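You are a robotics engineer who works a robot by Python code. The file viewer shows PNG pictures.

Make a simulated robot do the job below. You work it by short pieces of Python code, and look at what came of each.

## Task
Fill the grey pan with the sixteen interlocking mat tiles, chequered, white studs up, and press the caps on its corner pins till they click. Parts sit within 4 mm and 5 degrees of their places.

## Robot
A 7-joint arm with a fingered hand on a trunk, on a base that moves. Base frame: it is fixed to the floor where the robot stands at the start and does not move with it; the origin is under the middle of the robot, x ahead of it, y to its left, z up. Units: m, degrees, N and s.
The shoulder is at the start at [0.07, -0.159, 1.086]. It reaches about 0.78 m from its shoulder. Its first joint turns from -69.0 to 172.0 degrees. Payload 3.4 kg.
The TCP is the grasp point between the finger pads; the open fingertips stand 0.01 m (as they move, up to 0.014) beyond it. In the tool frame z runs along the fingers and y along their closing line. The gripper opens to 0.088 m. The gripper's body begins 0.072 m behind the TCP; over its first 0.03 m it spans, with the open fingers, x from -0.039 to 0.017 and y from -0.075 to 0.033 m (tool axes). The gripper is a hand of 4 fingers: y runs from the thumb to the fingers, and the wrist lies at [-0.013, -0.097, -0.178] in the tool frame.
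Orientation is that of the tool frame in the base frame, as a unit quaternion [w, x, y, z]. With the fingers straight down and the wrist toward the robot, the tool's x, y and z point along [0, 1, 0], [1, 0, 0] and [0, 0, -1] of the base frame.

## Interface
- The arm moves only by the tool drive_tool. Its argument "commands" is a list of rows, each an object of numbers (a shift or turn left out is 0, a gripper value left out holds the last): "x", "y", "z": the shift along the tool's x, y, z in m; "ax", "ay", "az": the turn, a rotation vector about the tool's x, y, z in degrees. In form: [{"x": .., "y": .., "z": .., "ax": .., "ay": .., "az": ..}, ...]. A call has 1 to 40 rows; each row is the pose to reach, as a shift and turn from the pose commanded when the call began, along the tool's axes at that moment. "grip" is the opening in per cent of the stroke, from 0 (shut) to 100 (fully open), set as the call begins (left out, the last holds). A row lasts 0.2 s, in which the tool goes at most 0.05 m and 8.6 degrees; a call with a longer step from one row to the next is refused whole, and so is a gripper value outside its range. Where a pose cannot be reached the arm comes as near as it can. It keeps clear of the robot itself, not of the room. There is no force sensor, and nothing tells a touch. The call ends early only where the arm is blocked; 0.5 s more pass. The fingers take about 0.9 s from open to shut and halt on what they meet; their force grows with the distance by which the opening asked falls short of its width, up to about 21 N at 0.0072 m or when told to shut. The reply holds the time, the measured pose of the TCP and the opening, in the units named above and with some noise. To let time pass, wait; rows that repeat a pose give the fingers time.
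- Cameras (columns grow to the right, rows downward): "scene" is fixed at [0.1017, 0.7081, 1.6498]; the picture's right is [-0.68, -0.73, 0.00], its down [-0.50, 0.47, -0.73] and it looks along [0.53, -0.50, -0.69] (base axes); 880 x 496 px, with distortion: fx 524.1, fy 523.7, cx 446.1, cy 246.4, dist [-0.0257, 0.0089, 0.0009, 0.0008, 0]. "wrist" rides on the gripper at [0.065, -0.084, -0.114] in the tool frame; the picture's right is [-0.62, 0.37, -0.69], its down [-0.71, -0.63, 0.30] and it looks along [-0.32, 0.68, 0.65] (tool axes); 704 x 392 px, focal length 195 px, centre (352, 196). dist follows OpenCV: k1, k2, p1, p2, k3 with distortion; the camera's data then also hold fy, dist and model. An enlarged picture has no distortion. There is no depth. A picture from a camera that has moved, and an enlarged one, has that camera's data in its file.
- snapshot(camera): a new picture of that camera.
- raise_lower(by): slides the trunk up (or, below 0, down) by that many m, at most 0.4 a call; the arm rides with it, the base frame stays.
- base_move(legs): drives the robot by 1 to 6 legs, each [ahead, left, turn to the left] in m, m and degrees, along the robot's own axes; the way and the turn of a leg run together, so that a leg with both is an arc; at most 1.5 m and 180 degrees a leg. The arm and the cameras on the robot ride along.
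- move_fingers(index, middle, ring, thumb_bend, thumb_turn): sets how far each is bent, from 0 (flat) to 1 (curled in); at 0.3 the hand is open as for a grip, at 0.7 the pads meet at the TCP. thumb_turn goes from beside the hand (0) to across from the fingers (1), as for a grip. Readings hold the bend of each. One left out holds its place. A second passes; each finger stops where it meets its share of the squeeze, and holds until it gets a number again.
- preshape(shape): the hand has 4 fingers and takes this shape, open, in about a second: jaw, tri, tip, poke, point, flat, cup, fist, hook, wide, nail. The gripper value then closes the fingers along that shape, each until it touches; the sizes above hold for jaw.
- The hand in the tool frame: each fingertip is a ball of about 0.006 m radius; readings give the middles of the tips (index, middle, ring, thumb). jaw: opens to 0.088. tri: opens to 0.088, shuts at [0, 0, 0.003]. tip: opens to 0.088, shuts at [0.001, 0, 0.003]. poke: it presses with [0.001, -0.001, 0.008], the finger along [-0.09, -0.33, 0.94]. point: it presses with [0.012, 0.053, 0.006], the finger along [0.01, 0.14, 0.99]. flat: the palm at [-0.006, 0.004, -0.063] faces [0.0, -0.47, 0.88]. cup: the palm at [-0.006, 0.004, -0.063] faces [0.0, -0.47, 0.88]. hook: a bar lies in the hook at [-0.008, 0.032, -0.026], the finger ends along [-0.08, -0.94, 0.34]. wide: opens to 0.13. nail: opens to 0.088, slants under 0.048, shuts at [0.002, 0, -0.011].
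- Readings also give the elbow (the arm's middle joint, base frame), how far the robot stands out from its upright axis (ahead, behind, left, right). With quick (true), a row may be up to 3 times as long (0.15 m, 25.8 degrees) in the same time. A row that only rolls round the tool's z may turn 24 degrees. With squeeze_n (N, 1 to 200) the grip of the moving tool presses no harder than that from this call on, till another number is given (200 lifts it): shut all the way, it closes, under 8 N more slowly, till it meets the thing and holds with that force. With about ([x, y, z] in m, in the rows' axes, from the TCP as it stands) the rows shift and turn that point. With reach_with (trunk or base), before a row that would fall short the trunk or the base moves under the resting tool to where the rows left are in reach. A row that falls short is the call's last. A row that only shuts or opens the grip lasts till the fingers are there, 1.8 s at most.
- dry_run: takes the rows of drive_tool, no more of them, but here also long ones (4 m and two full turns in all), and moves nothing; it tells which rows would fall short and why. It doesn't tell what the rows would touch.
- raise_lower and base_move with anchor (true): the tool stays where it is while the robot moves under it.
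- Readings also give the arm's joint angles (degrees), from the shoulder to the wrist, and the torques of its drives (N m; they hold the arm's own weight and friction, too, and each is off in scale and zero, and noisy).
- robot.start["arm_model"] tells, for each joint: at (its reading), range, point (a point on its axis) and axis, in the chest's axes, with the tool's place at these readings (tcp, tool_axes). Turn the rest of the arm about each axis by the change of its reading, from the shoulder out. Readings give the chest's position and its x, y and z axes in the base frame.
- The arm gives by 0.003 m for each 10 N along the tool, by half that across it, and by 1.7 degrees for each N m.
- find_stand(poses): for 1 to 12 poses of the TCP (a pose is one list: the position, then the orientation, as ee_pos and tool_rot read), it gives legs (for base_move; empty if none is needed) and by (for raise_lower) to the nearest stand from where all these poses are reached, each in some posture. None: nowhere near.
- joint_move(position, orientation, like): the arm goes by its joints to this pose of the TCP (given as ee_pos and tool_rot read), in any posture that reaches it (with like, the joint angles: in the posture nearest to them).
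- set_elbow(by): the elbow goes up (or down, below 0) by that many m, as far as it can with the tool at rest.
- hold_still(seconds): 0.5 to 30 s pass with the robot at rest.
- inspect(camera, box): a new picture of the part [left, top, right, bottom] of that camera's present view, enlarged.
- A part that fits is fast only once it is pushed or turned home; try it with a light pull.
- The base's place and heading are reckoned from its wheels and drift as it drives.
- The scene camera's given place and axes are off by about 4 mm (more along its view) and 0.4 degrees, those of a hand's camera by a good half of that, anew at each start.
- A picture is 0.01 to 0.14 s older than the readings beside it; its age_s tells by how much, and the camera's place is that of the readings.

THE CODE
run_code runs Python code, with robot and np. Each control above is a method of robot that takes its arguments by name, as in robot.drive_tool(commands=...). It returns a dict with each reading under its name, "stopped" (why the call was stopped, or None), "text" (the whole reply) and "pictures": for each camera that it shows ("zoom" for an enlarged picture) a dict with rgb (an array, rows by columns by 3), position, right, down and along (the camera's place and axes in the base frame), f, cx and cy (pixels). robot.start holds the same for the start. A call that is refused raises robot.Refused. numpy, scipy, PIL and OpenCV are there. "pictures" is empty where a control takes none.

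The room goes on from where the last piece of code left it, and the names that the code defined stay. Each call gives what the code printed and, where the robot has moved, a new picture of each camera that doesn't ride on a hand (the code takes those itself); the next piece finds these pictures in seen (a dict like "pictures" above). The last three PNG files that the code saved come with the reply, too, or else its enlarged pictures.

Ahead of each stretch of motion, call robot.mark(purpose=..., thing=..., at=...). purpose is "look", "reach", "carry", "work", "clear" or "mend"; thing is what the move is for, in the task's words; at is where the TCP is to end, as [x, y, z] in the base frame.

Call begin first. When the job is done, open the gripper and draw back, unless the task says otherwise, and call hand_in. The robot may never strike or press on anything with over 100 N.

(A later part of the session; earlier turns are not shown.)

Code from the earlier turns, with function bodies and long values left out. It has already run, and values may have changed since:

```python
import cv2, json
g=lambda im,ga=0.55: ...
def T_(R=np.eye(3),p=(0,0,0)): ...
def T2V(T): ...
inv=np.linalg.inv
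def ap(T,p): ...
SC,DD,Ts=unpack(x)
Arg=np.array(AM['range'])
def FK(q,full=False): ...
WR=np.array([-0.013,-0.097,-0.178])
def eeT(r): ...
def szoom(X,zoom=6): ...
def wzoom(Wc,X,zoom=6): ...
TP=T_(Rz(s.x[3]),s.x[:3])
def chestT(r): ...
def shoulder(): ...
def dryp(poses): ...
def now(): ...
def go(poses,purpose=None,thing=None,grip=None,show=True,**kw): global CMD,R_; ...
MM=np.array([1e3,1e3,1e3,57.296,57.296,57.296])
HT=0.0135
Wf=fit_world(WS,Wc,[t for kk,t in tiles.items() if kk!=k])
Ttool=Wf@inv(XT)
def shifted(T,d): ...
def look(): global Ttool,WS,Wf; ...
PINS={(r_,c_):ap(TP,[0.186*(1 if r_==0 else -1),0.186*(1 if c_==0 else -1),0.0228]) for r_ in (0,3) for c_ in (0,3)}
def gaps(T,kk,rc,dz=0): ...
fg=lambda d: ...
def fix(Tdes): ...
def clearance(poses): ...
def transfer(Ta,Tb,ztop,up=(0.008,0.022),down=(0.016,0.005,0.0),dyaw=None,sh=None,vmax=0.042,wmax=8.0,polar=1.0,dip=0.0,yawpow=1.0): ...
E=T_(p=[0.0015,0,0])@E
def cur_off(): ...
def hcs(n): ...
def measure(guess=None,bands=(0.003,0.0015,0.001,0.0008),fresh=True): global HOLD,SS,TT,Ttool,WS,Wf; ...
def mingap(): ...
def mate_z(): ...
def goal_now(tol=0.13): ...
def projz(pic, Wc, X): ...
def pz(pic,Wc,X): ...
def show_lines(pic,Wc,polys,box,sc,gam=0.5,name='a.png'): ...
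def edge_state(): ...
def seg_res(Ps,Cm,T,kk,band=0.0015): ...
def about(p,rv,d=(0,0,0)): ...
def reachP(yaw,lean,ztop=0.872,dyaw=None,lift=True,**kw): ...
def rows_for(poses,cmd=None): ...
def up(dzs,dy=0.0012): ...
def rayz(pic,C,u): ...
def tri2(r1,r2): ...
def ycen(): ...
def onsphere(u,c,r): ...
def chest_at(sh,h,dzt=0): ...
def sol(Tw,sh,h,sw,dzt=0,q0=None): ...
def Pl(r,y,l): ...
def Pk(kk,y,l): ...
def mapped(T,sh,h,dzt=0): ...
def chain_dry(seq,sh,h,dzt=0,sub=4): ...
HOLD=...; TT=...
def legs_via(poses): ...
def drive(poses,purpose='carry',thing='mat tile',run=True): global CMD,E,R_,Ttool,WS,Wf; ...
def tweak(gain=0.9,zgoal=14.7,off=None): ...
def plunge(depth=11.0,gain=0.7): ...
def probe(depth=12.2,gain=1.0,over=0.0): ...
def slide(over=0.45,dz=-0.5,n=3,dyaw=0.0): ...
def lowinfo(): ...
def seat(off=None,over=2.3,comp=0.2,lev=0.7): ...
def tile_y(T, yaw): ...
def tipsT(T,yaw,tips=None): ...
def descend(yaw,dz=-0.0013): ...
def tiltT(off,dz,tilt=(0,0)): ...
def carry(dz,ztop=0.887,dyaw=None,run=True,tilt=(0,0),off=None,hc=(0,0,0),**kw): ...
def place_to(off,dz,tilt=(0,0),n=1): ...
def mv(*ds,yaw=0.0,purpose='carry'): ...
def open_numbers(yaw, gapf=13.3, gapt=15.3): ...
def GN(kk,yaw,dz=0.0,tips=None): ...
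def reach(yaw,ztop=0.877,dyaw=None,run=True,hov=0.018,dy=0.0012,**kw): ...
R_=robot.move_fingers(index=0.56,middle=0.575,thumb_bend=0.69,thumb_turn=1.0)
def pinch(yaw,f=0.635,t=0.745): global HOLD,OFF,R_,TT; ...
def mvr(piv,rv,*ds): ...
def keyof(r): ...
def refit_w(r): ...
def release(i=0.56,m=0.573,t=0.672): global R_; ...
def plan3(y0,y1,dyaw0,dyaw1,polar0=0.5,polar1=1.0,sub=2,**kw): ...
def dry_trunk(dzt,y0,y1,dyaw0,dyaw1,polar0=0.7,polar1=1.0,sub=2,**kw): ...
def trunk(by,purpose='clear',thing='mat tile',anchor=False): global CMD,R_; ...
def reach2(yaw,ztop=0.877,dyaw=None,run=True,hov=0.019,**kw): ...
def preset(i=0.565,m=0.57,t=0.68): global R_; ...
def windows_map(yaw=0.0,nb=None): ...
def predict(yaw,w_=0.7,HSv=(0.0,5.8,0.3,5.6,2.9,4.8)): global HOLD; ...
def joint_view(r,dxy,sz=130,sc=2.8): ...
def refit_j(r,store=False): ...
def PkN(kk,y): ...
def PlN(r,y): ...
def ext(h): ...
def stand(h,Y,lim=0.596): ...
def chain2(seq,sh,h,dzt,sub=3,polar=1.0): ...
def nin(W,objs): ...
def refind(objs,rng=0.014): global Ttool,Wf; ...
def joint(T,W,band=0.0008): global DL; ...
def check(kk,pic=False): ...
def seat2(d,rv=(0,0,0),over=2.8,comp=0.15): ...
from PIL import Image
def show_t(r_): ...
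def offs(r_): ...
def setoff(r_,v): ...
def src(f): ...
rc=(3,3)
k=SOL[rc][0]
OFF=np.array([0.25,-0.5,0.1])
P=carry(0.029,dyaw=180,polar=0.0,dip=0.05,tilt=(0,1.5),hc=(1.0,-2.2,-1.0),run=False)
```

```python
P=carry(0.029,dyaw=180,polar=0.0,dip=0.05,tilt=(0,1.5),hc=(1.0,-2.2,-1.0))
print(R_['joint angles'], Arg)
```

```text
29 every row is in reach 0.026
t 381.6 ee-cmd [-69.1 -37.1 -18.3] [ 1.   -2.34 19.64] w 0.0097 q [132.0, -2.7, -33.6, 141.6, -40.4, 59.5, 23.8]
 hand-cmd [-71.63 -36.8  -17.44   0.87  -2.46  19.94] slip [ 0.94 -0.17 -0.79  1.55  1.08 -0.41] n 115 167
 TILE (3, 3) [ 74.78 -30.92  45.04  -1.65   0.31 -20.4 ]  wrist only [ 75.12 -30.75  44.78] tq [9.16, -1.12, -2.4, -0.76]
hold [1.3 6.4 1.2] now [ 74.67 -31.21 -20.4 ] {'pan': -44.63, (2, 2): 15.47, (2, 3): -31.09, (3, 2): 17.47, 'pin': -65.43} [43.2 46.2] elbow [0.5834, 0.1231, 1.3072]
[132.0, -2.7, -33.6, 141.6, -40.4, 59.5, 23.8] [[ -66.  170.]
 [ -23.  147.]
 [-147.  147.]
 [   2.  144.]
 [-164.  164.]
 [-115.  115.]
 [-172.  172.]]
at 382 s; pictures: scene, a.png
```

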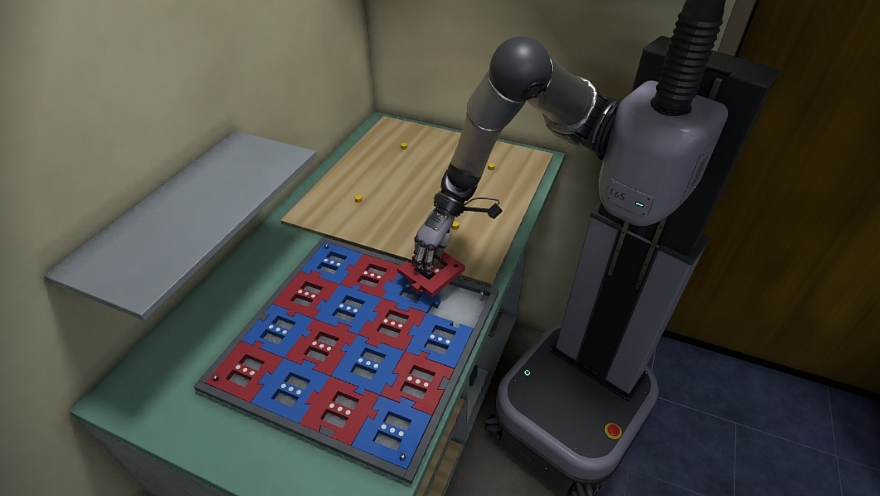

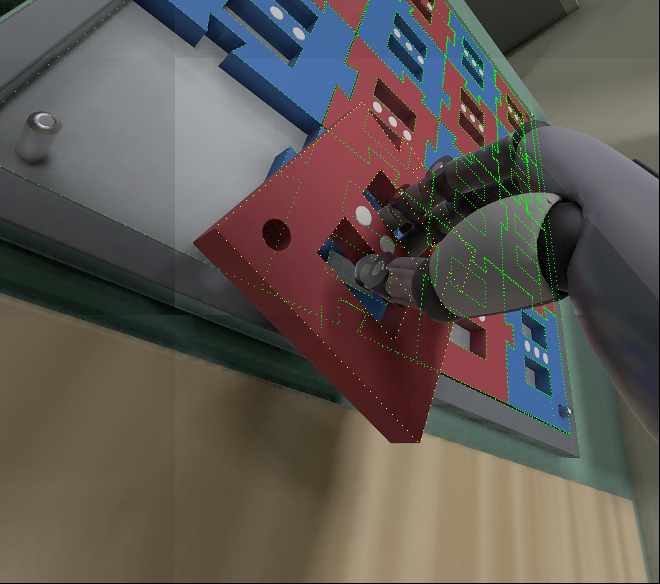

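```python
print(R_['text'])
Te=E@eeT(R_)
for i_,p in enumerate(P[-9:]): print(len(P)-9+i_+1,(T2V(inv(p)@Te)*MM).round(1))
print(robot.dry_run(commands=[dict(x=0,y=0,z=0)])['text'])
```

```text
t: 381.6
ee_pos: [0.6768, 0.2011, 0.8834]
tool_rot: [0.016, -0.064, 0.997, 0.051]
grip_width: 0.0097
shape: fingers
bend: [0.57, 0.59, 0.96, 0.71, 1.0]
fingertips: [[0.006, 0.0171, 0.0047], [-0.0099, 0.016, 0.0052], [-0.0206, -0.0062, -0.0479], [0.0002, -0.0069, 0.0029]]
joint angles: [132.0, -2.7, -33.6, 141.6, -40.4, 59.5, 23.8]
joint torques: [9.16, -1.12, -2.4, -0.76, 0.36, 0.62, -0.01]
elbow: [0.5834, 0.1231, 1.3072]
out of reach, approached as far as the arm can: row 24 (row 24: joint 4 at its end (1 is at the shoulder); short by 0.011 m and 2.0 degrees)
joints allow a turn about the tool's z of: [0.0, -180.0]
trunk travel left (down, up): [-0.76, 0.08]
robot x, y, heading: [0.4481, -0.1842, 94.8]
stands out: [0.409, 0.25, 0.248, 0.32]
chest position: [0.4357, -0.1908, 1.1418]
chest axes: [[-0.0865, 0.9962, 0.004], [-0.9962, -0.0864, -0.0111], [-0.0107, -0.0049, 0.9999]]
21 [ 78.9  -9.1  -2.1  -0.3   2.4 -20.5]
22 [ 49.4  -1.   -0.3  -0.    1.5 -12.8]
23 [19.4  0.5  0.2  0.2  0.6 -5.2]
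24 [-10.1  -4.5  -0.7   0.5  -0.3   2.4]
25 [-38.  -15.7  -3.6   0.7  -1.2  10.1]
26 [-58.3 -28.9  -7.4   0.9  -1.9  16.2]
27 [-68.8 -37.9 -10.3   1.   -2.3  19.6]
28 [-69.  -37.3 -15.8   1.   -2.3  19.6]
29 [-69.1 -37.1 -18.3   1.   -2.3  19.6]
every row is in reach
fingertips at the last pose, as now bent (base frame): [[0.668, 0.22, 0.878], [0.684, 0.221, 0.878], [0.696, 0.195, 0.929], [0.676, 0.197, 0.877]]
at 382 s; pictures: scene
```

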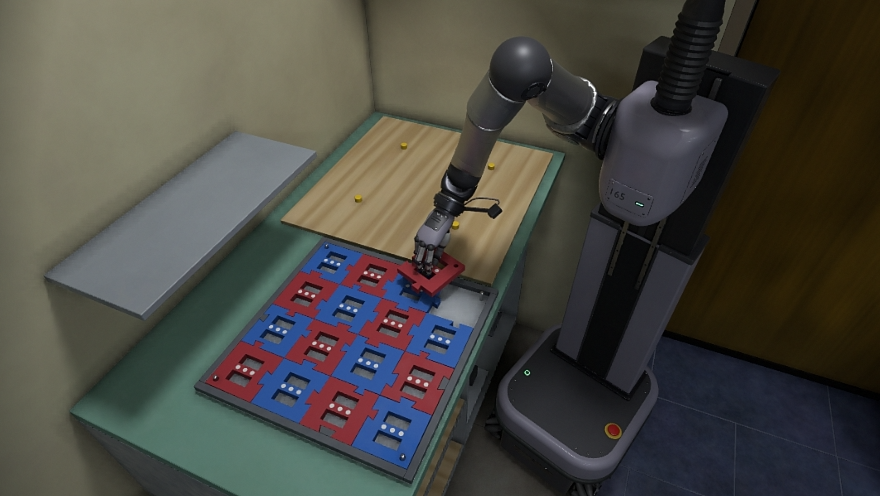

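```python
import re
def fit_cmd(n=14):
    rng=np.random.default_rng(1); F_=np.array(R_['fingertips']); obs=[]
    for i_ in range(n):
        d=rng.uniform(-0.25,0.25,3); 
        tx=robot.dry_run(commands=[dict(x=float(d[0]),y=float(d[1]),z=float(d[2]))])['text']
        m_=re.search(r'\(base frame\): (\[\[.*\]\])',tx)
        if m_: obs.append((F_+d,np.array(json.loads(m_.group(1)))))
    A_=np.vstack([o[0] for o in obs]); B_=np.vstack([o[1] for o in obs])
    ca,cb=A_.mean(0),B_.mean(0); U_,S__,Vt=np.linalg.svd((B_-cb).T@(A_-ca)); Rm=U_@np.diag([1,1,np.linalg.det(U_@Vt)])@Vt
    T=T_(Rm,cb-Rm@ca); print('fit',len(obs),np.abs(ap(T,A_)-B_).max().round(4),'ee-cmd',(T2V(inv(T)@eeT(R_))*MM).round(2)); return T
CMD=fit_cmd()
trunk(0.07,purpose='mend',anchor=True)
print(R_['joint angles'])
CMD=fit_cmd()
measure()
```

```text
fit 14 0.0012 ee-cmd [-0.7  -1.99 -2.66  0.33 -0.14  0.14]
trunk [-0.76, 0.08] [-0.83, 0.01] None 383.2 ee-cmd [ 1.  -2.5 -2.   0.4  0.1  0.3] [0.57, 0.59, 0.96, 0.71, 1.0] [[6.0, 17.1, 4.7], [-9.9, 16.0, 5.2], [0.2, -6.9, 2.9]]
[116.3, 1.9, -28.0, 134.0, -30.8, 65.8, 17.8]
fit 14 0.0012 ee-cmd [ 0.85 -0.88  1.22  0.44  0.09  0.27]
score 79
 hand-cmd [-2.44  0.11  2.07  0.23 -0.09  0.38] slip [-0.05 -0.07 -0.05 -0.11  0.2  -0.09] n 115 152
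 TILE (3, 3) [ 74.1  -31.19  44.27  -1.6    0.23 -20.39]  wrist only [ 73.4  -31.19  44.64] tq [10.01, -1.7, -2.31, 0.25]
at 383 s; pictures: scene, a.png
```

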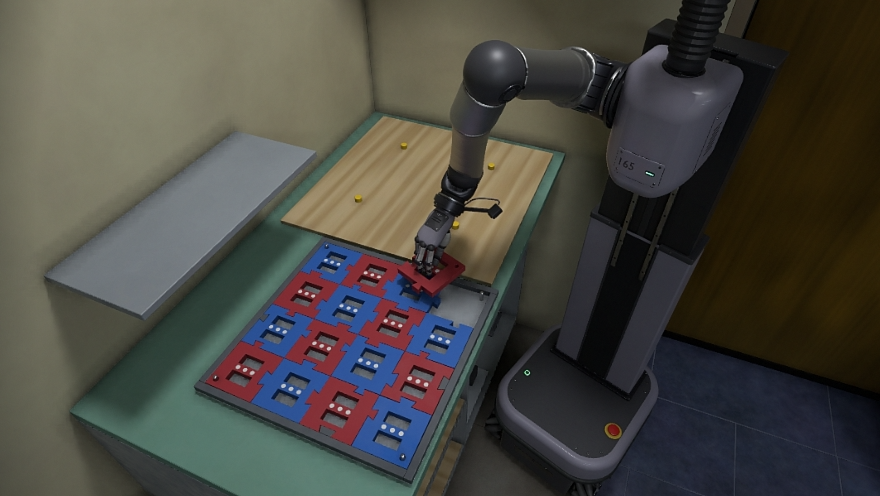

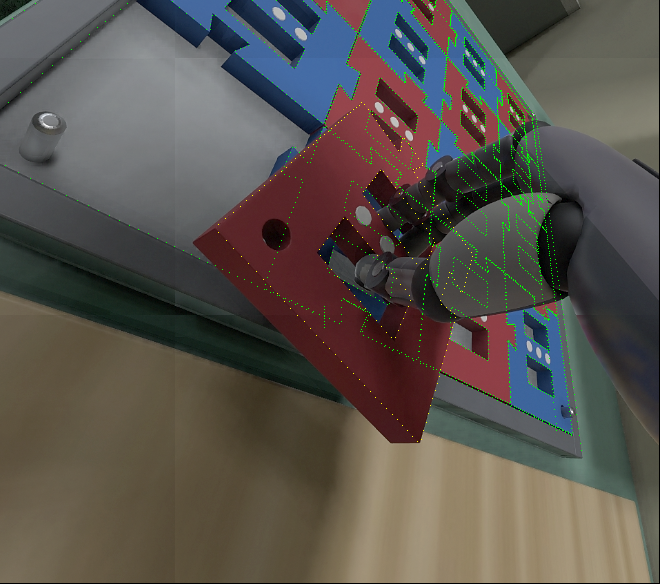

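```python
def q4_for(T):
    shp=ap(E,np.array(R_['chest position']))  # placeholder
    return None
q=np.array(R_['joint angles'],float)
T_f,pts,axs=FK(q,True)
Cw=E@chestT(R_)
pw_=ap(Cw,np.array(pts)); print(np.round(pw_,3)); print(np.round(ap(now(),WR),3), np.round(shoulder(),3))
SH3=pw_[1]
def dist_q4(q4):
    qq=q.copy(); qq[3]=q4; T,pts,axs=FK(qq,True); return np.linalg.norm(ap(T,WR)-np.array(pts)[1])
Q4=np.arange(2,146,1.0); D4=np.array([dist_q4(v) for v in Q4])
def q4_for(T,SH3_=None):
    if SH3_ is None:
        T_f,pts,axs=FK(np.array(R_['joint angles'],float),True); SH3_=ap(E@chestT(R_),np.array(pts)[1])
    return float(np.interp(-np.linalg.norm(ap(T,WR)-SH3_),-D4,Q4))
print(q4_for(now()))
Tgoal=fix(tiltT(OFF,0.027,(0,1.5))@inv(HOLD))
Pn=transfer(now(),Tgoal,0.884,up=(),down=(0.006,0.002,0),polar=1.0)
print(len(Pn),[round(q4_for(p),1) for p in Pn],round(q4_for(shifted(Tgoal,[0,0,-0.03])),1)); print(np.round([p[:3,3] for p in Pn],3)); print(dryp(Pn))
```

```text
[[ 0.429 -0.311  1.211]
 [ 0.492 -0.332  1.213]
 [ 0.517 -0.261  1.25 ]
 [ 0.591 -0.089  1.314]
 [ 0.629 -0.108  1.225]
 [ 0.671 -0.195  1.052]
 [ 0.683 -0.16   1.011]]
[ 0.681 -0.205  1.052] [ 0.518 -0.342]
133.60014368715565
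7 [133.5, 133.6, 133.8, 133.6, 132.5, 131.9, 131.6] 127.0
[[ 0.696 -0.087  0.884]
 [ 0.68  -0.079  0.884]
 [ 0.659 -0.07   0.884]
 [ 0.642 -0.064  0.882]
 [ 0.633 -0.062  0.873]
 [ 0.633 -0.062  0.869]
 [ 0.633 -0.062  0.867]]
every row is in reach
at 383 s; pictures: scene
```

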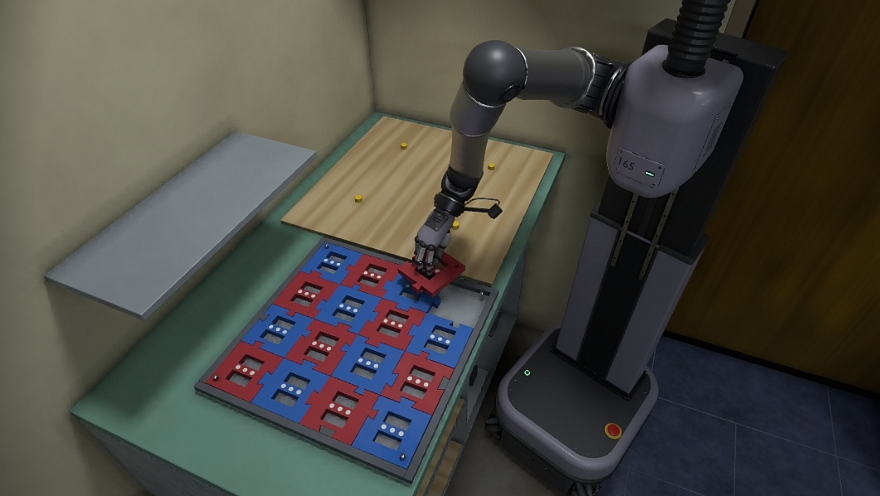

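```python
_go0=go
def go(poses,purpose=None,thing=None,grip=None,show=True,**kw):
    global CMD
    ok=_go0(poses,purpose,thing,grip=grip,show=show,**kw)
    if any('reach' in l or 'blocked' in l for l in R_['text'].split('\n')) or not ok:
        print('SHORT',[l for l in R_['text'].split('\n') if 'reach' in l or 'blocked' in l]); CMD=fit_cmd(); return False
    return ok
go(Pn,'carry','mat tile'); measure()
def hole_info():
    cands=[np.array([sx*0.036,sy*0.036,-HT]) for sx in(-1,1) for sy in(-1,1)]
    hp=min((ap(TT,c_) for c_ in cands),key=lambda p:np.linalg.norm(p[:2]-PINS[rc][:2]))
    print('  hole-pin',((hp-PINS[rc])*1000).round(2),'now',cur_off().round(2),fg(gaps(TT,k,rc,-HT)),'mate z',np.round(mate_z(),1))
hole_info()
```

```text
t 384.9 ee-cmd [-0.2 -1.8 -0.1] [ 0.05 -0.01  0.04] w 0.0097 q [112.8, -3.5, -22.2, 131.9, -37.5, 70.9, 10.1]
 hand-cmd [-3.43 -1.86  0.48  0.   -0.11  0.17] slip [ 0.46  0.09  0.11  0.2   0.24 -0.16] n 137 170
 TILE (3, 3) [ 0.98 -2.14 28.52  0.03  1.17  0.16]  wrist only [ 0.28 -2.25 28.97] tq [9.51, -0.21, -2.29, -0.19]
  hole-pin [ 0.81 -2.23  6.44] now [ 0.76 -2.13  0.16] {'pan': -1.42, (2, 2): 2.48, (2, 3): -0.65, (3, 2): -0.08, 'pin': -1.37} mate z [27.5 29.6]
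at 385 s; pictures: scene, a.png
```

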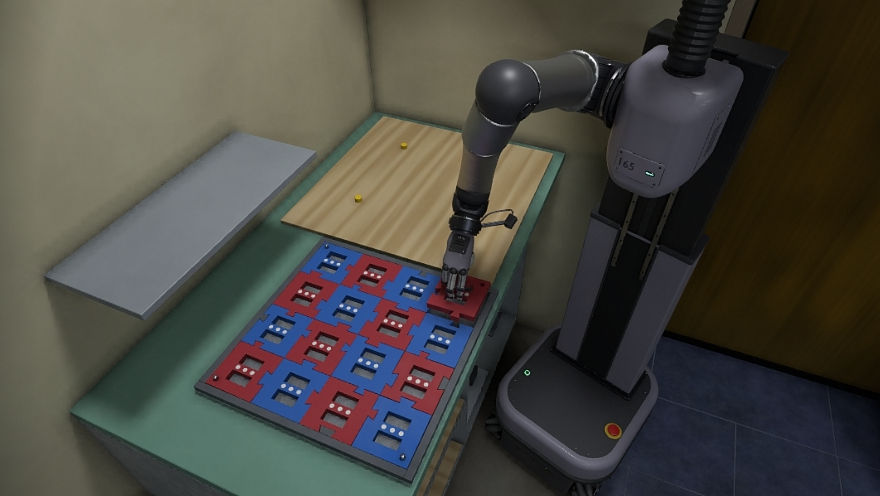

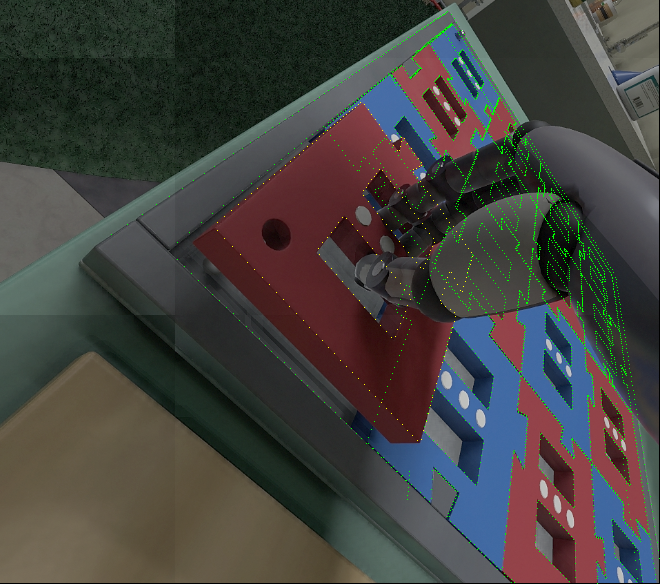

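```python
go([about(TT[:3,3],[0,0.4*s_,0],d)@now() for s_,d in [(0.7,(-0.3,0.9,-2.5)),(1,(-0.4,1.2,-5.2))]],'carry','mat tile',show=False); measure(); hole_info()
```

```text
hand-cmd [-4.56 -1.48  0.21  0.04 -0.5   0.16] slip [ 0.06  0.03  0.01  0.03  0.02 -0.04] n 133 167
 TILE (3, 3) [ 1.62 -0.52 23.65 -0.    1.16  0.07]  wrist only [ 0.95 -0.62 24.06] tq [9.59, -0.07, -2.53, -0.18]
  hole-pin [ 1.4  -0.56  1.58] now [ 1.4  -0.52  0.07] {'pan': 0.27, (2, 2): 0.9, (2, 3): -0.41, (3, 2): -0.29, 'pin': -0.51} mate z [22.6 24.7]
at 386 s; pictures: scene, a.png
```

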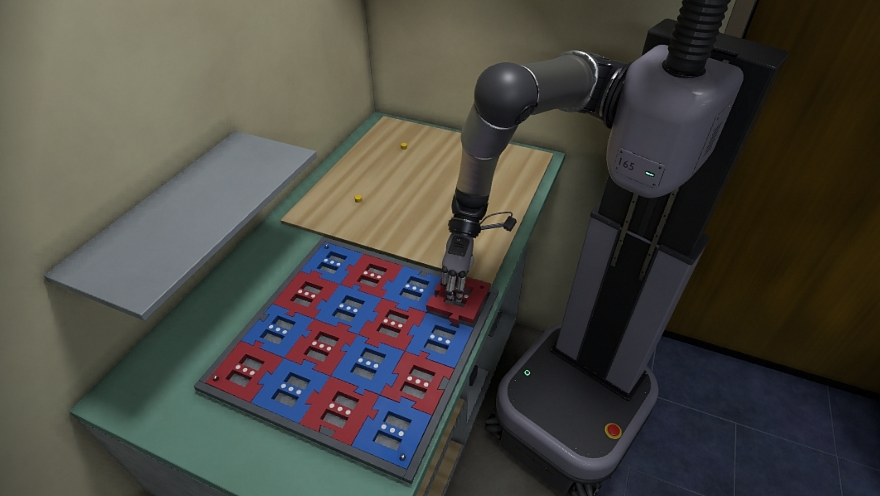

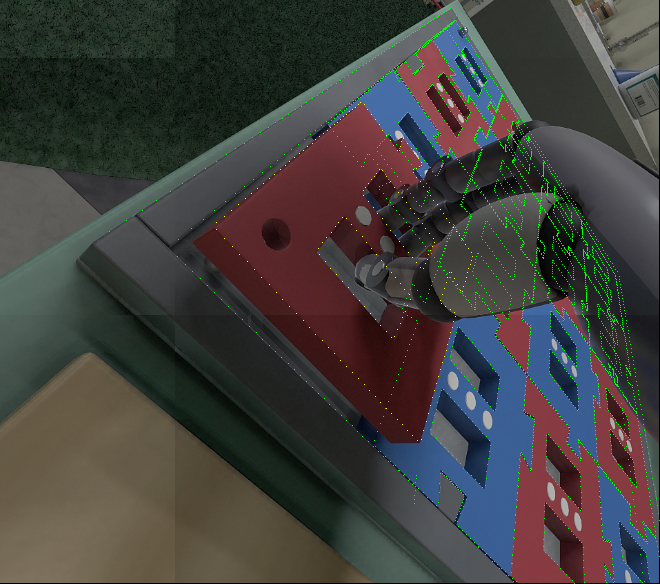

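```python
pb_=ap(TT,[0,0,-HT])
go([about(pb_,[0,0.7*s_,0],d)@now() for s_,d in [(0.3,(-1.0,0.0,-1.0)),(0.7,(-1.25,0.0,-3.8)),(1,(-1.3,0,-6.8))]],'carry','mat tile',show=False); measure(); hole_info()
```

```text
hand-cmd [-3.48 -0.8   0.28  0.15 -0.34  0.18] slip [-0.47 -0.16 -0.18 -0.22 -0.09  0.13] n 135 169
 TILE (3, 3) [-0.2   0.23 16.67  0.09  2.1   0.19]  wrist only [-0.08  0.59 16.27] tq [9.56, -0.12, -1.86, -0.06]
  hole-pin [-0.55  0.12 -4.86] now [-0.59  0.24  0.19] {'pan': 0.03, (2, 2): 1.97, (2, 3): -0.56, (3, 2): -0.43, 'pin': 0.44} mate z [14.8 18.6]
at 387 s; pictures: scene, a.png
```

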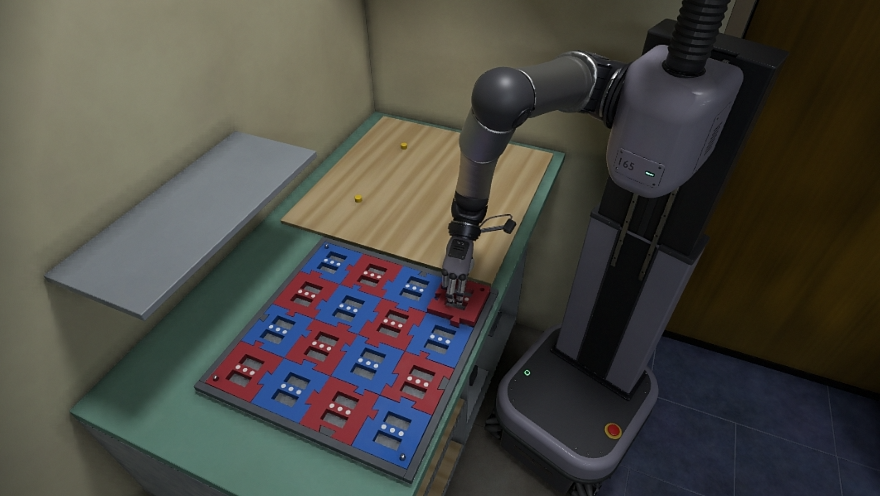

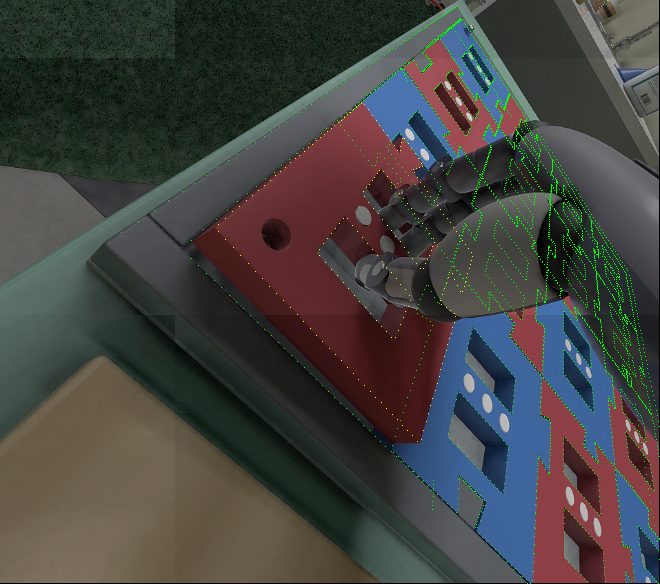

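```python
mv((0.4,-0.4,-1.2),(0.7,-0.7,-2.3),(0.8,-0.85,-2.8))
```

```text
hand-cmd [-3.14 -0.09 -0.38  0.15 -0.33  0.19] slip [ 0.05 -0.01 -0.04 -0.06  0.99  0.07] n 134 168
 TILE (3, 3) [ 0.16 -0.04 14.58  0.16  1.13  0.26]  wrist only [ 0.24  0.37 14.18] tq [9.62, -0.06, -2.28, -0.12]
  now [-0.05 -0.01  0.26] {'pan': 0.54, (2, 2): 1.43, (2, 3): -0.18, (3, 2): -0.12, 'pin': 0.82} mate z [13.5 15.7]
   near (2, 3) [39.  4.] [50.  8.] z 13.8..13.6 gap -0.18
   near (3, 2) [-49.  49.] [-21.  50.] z 15.7..15.1 gap -0.12
   near (3, 2) [-24.  62.] [-5. 62.] z 15.2..14.8 gap -0.07
   near (3, 2) [-7. 50.] [42. 50.] z 14.9..13.9 gap 0.00
at 388 s; pictures: scene, a.png
```

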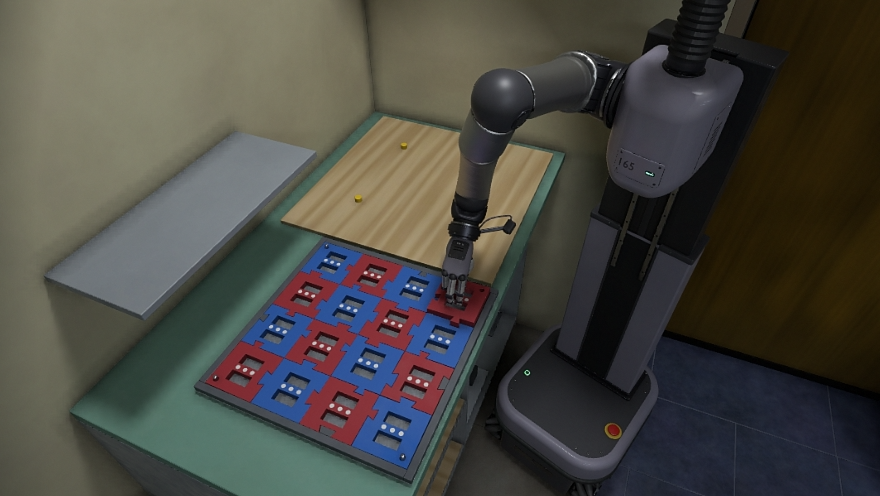

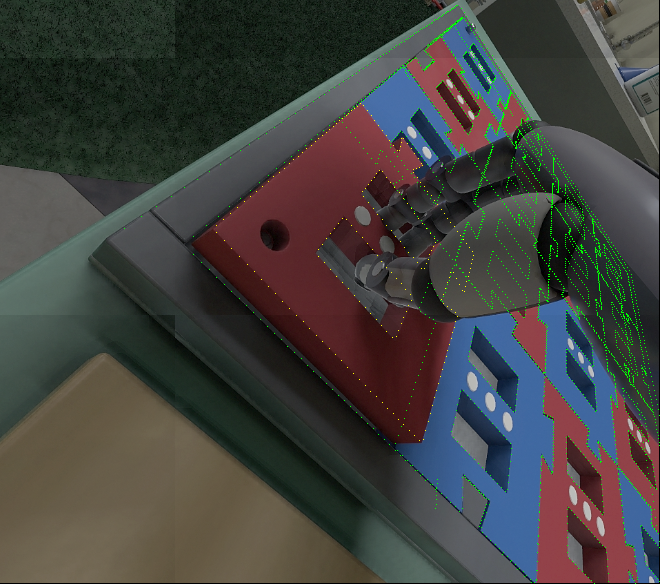

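```python
mv((0.15,-0.25,-0.1),(0.3,-0.5,-0.3),(0.35,-0.6,-0.6),yaw=-0.12)
```

```text
hand-cmd [-2.33 -0.05 -0.04  0.12 -0.36  0.07] slip [-0.06 -0.09  0.01  0.19  1.15  0.08] n 135 168
 TILE (3, 3) [-0.25 -0.53 13.67 -0.   -0.06  0.33]  wrist only [-0.16 -0.17 13.29] tq [9.06, -0.14, -2.22, 0.29]
  now [-0.24 -0.53  0.33] {'pan': 0.04, (2, 2): 1.75, (2, 3): 0.22, (3, 2): -0.07, 'pin': 0.26} mate z [13.6 13.7]
   near pan [-50. -50.] [-50. -50.] z 13.6..13.6 gap 0.04
   near pan [-31. -50.] [-50. -50.] z 13.6..13.6 gap 0.04
   near (3, 2) [-20.  50.] [-24.  61.] z 13.6..13.6 gap -0.07
at 388 s; pictures: scene, a.png
```

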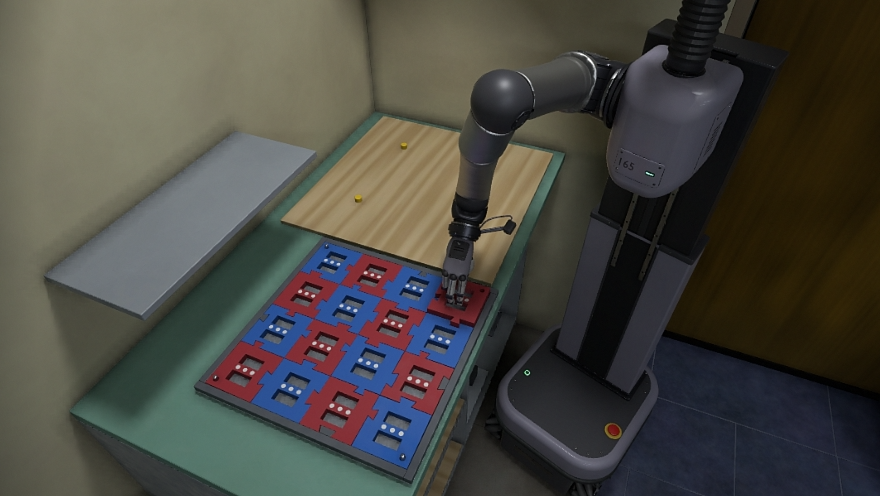

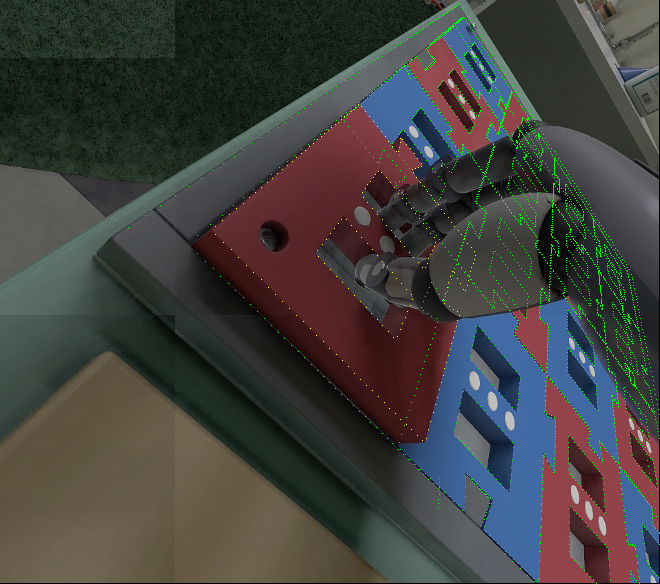

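```python
mv((0.25,0.0,0),(0.5,-0.05,0),(0.65,-0.05,0),yaw=-0.2)
```

```text
hand-cmd [-2.83 -0.09  0.59  0.16 -0.29 -0.15] slip [ 0.19 -0.02  0.01  0.45 -1.28 -0.08] n 134 169
 TILE (3, 3) [ 0.67 -0.49 13.04 -0.49  1.25  0.28]  wrist only [ 0.8  -0.12 12.65] tq [9.64, -0.01, -2.71, -0.14]
  now [ 0.43 -0.59  0.28] {'pan': 0.01, (2, 2): 1.26, (2, 3): 0.54, (3, 2): 0.5, 'pin': 0.04} mate z [11.5 14.6]
   near pan [-49. -50.] [-49. -50.] z 14.6..14.6 gap 0.01
   near pan [-20. -50.] [-49. -50.] z 13.9..14.6 gap 0.01
at 389 s; pictures: scene, a.png
```

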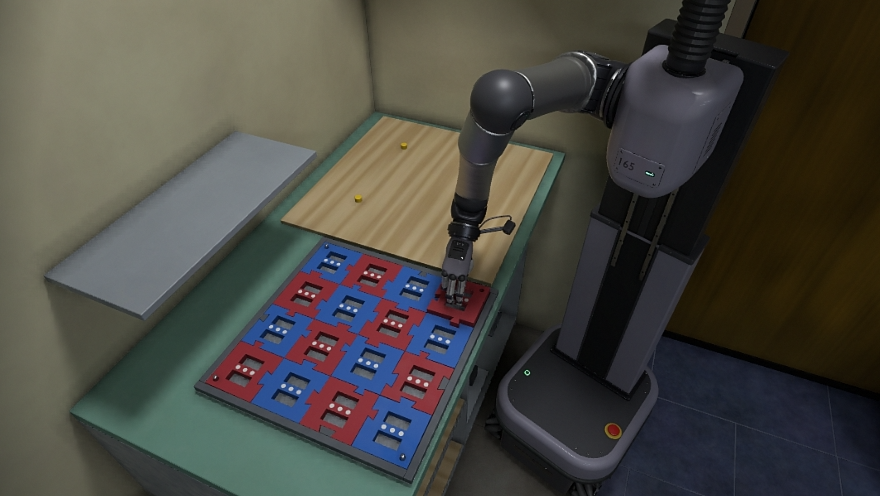

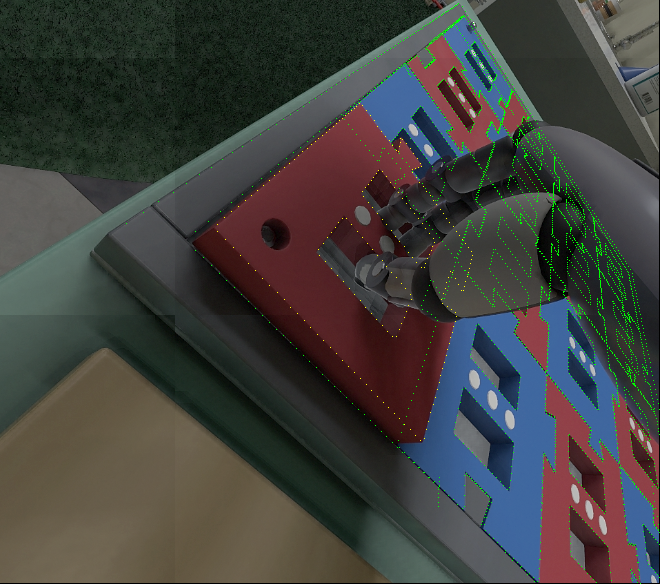

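```python
mv((-0.1,0.35,-0.3),(-0.2,0.5,-1.5),(-0.2,0.5,-3.0),yaw=-0.2)
```

```text
hand-cmd [-3.42 -0.28  0.31  0.36  0.04  0.13] slip [ 0.17 -0.24  0.19  2.36 -0.78  0.2 ] n 136 169
 TILE (3, 3) [ 0.95  0.07 10.47 -3.07  2.38  0.07]  wrist only [ 1.1   0.44 10.09] tq [9.16, 0.23, -2.88, 0.06]
  now [ 0.5  -0.5   0.07] {'pan': 0.27, (2, 2): 1.43, (2, 3): 0.5, (3, 2): 0.38, 'pin': 0.21} mate z [ 5.8 15.2]
at 390 s; pictures: scene, a.png
```

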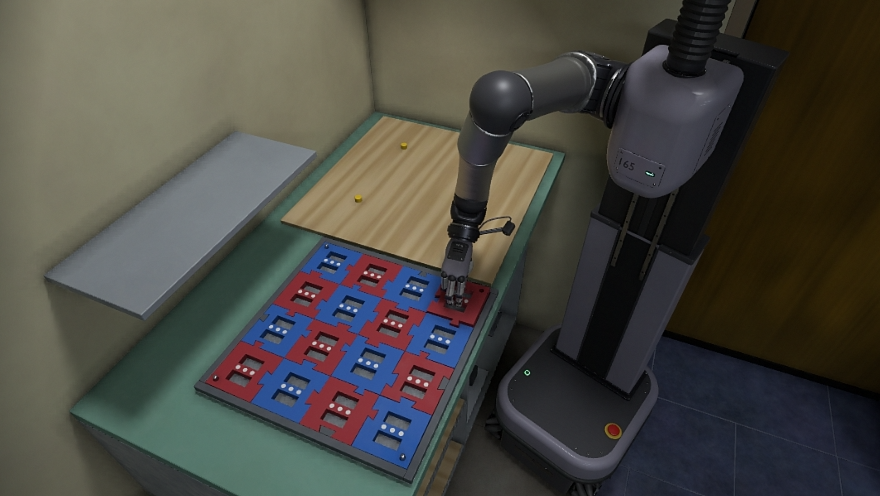

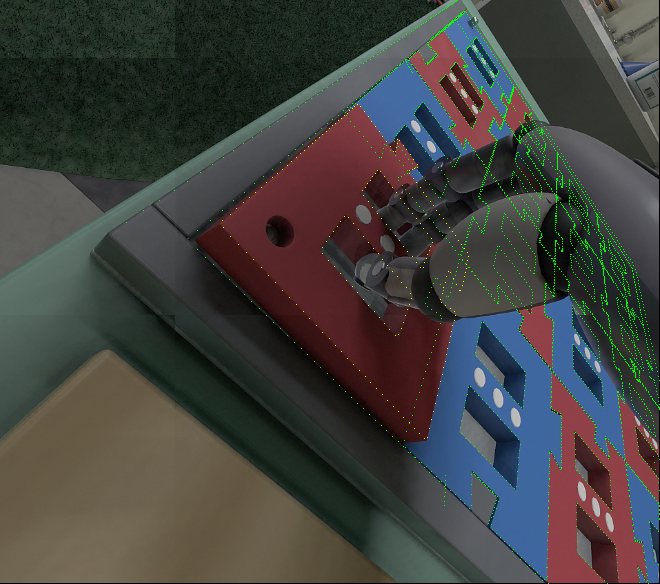

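```python
mv((-0.4,0.05,0),(-0.75,0.1,0)); hole_info()
p=wzoom(Wf,PINS[rc],6); Image.fromarray(g(p['rgb'],0.6)).save('b.png')
```

```text
hand-cmd [-3.52 -0.71  0.65  0.12 -0.02  0.14] slip [-0.29  0.16 -0.29 -2.23  0.45 -0.04] n 136 171
 TILE (3, 3) [ 0.6  -0.37  9.81 -0.6   1.9  -0.01]  wrist only [ 0.78 -0.05  9.52] tq [9.5, -0.15, -2.44, 0.79]
  now [ 0.24 -0.48 -0.01] {'pan': 0.32, (2, 2): 1.36, (2, 3): 0.57, (3, 2): 0.15, 'pin': 0.48} mate z [ 7.7 12. ]
  hole-pin [  0.17  -0.5  -11.41] now [ 0.24 -0.48 -0.01] {'pan': 0.32, (2, 2): 1.36, (2, 3): 0.57, (3, 2): 0.15, 'pin': 0.48} mate z [ 7.7 12. ]
at 391 s; pictures: scene, a.png, b.png
```

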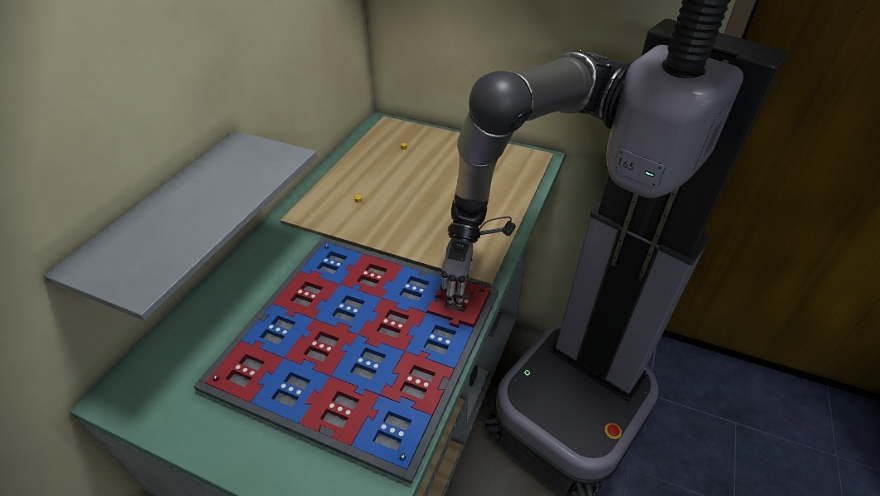

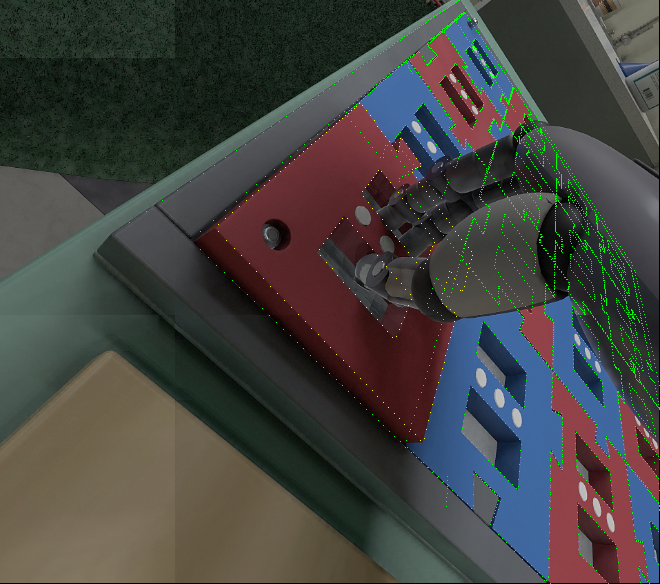

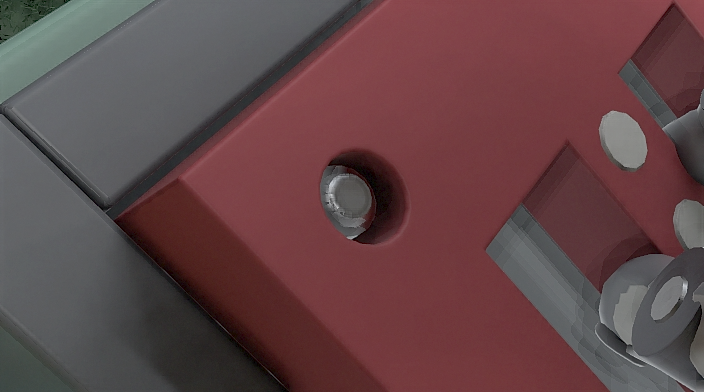

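```python
seat2((-0.6,0.25),(0.2,-1.9,0))
```

```text
hand-cmd [-3.1  -0.98 -1.08 -0.23 -0.22  0.03] slip [-0.71  0.14  0.87 -0.08 -0.11 -0.19] n 148 172
 TILE (3, 3) [ 0.07 -0.44 -0.23  0.04 -0.07 -0.12]  wrist only [ 0.06 -0.13 -0.18] tq [7.51, -0.57, -0.29, 0.23]
 seated [ 0.09 -0.44 -0.12] {'pan': 0.32, (2, 2): 1.32, (2, 3): 0.57, (3, 2): -0.02, 'pin': 0.64} z [-0.3 -0.1] [0.57, 0.59, 0.96, 0.71, 1.0]
at 392 s; pictures: scene, a.png
```

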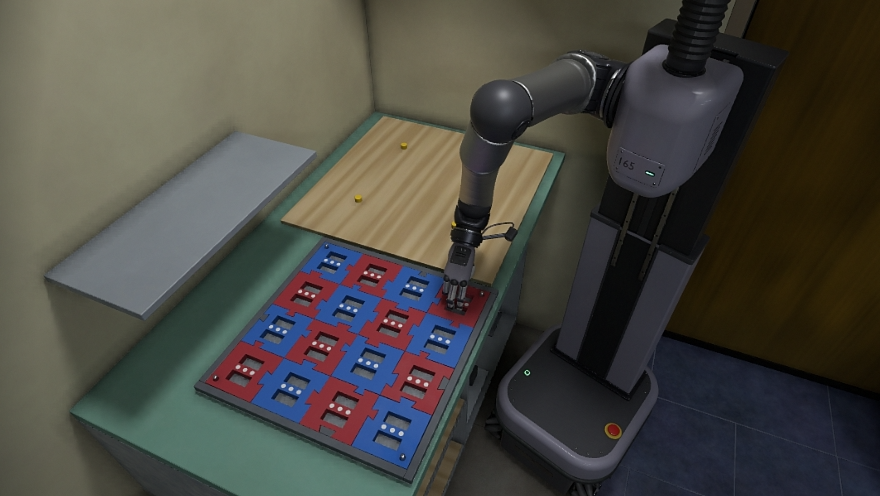

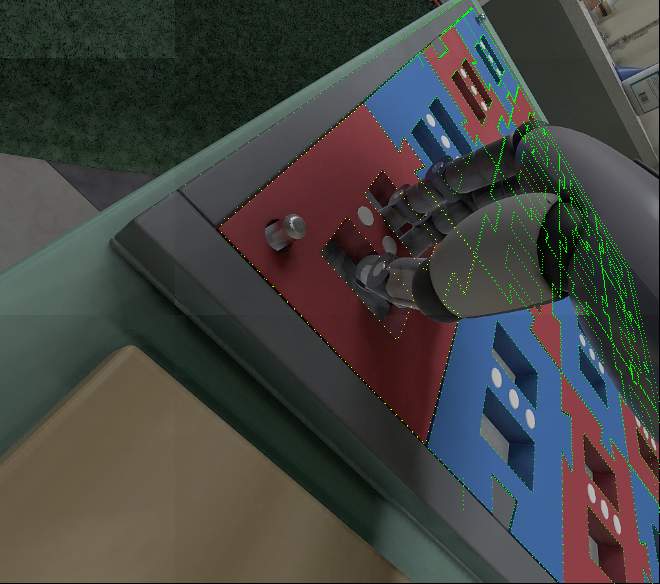

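```python
release(0.565,0.58,0.675)
k_last=k; k=None
look()
PINW=(wzoom(Wf,PINS[(3,3)]-[0,0,0.004],6),Wf.copy())
PINS_S={r_:szoom(PINS[r_],6) for r_ in PINS}
def crop(p,C,X,h=50,s=4):
    u=pz(p,C,np.array([X]))[0]; M_=np.array([[s,0,h*s-u[0]*s],[0,s,h*s-u[1]*s]])
    return cv2.warpAffine(p['rgb'],M_,(2*h*s,2*h*s),flags=cv2.INTER_CUBIC)
Image.fromarray(g(np.hstack([crop(PINS_S[r_],SC,PINS[r_]-[0,0,0.004]) for r_ in PINS]),0.7)).save('a.png')
Image.fromarray(g(crop(PINW[0],Wf,PINS[(3,3)]-[0,0,0.004],h=100,s=4),0.6)).save('b.png')
print({r_:PINS[r_].round(4) for r_ in PINS})
```

```text
released [0.57, 0.57, 0.96, 0.66, 1.0] [[6.3, 17.7, 5.0], [-9.8, 18.4, 5.6], [-0.1, -12.9, 3.3]]
 cam n 1645 inl 1318 med 0.24
 hand-cmd [-1.53  0.75 -0.34 -0.19 -0.07 -0.02] table [1.45 0.81 0.48] read-cmd [ 1.49  0.92 -0.15 -0.13 -0.09 -0.16]
{(0, 0): array([0.9697, 0.2812, 0.8473]), (0, 3): array([ 0.9697, -0.0908,  0.8473]), (3, 0): array([0.5977, 0.2812, 0.8473]), (3, 3): array([ 0.5977, -0.0908,  0.8473])}
at 394 s; pictures: scene, a.png, b.png
```

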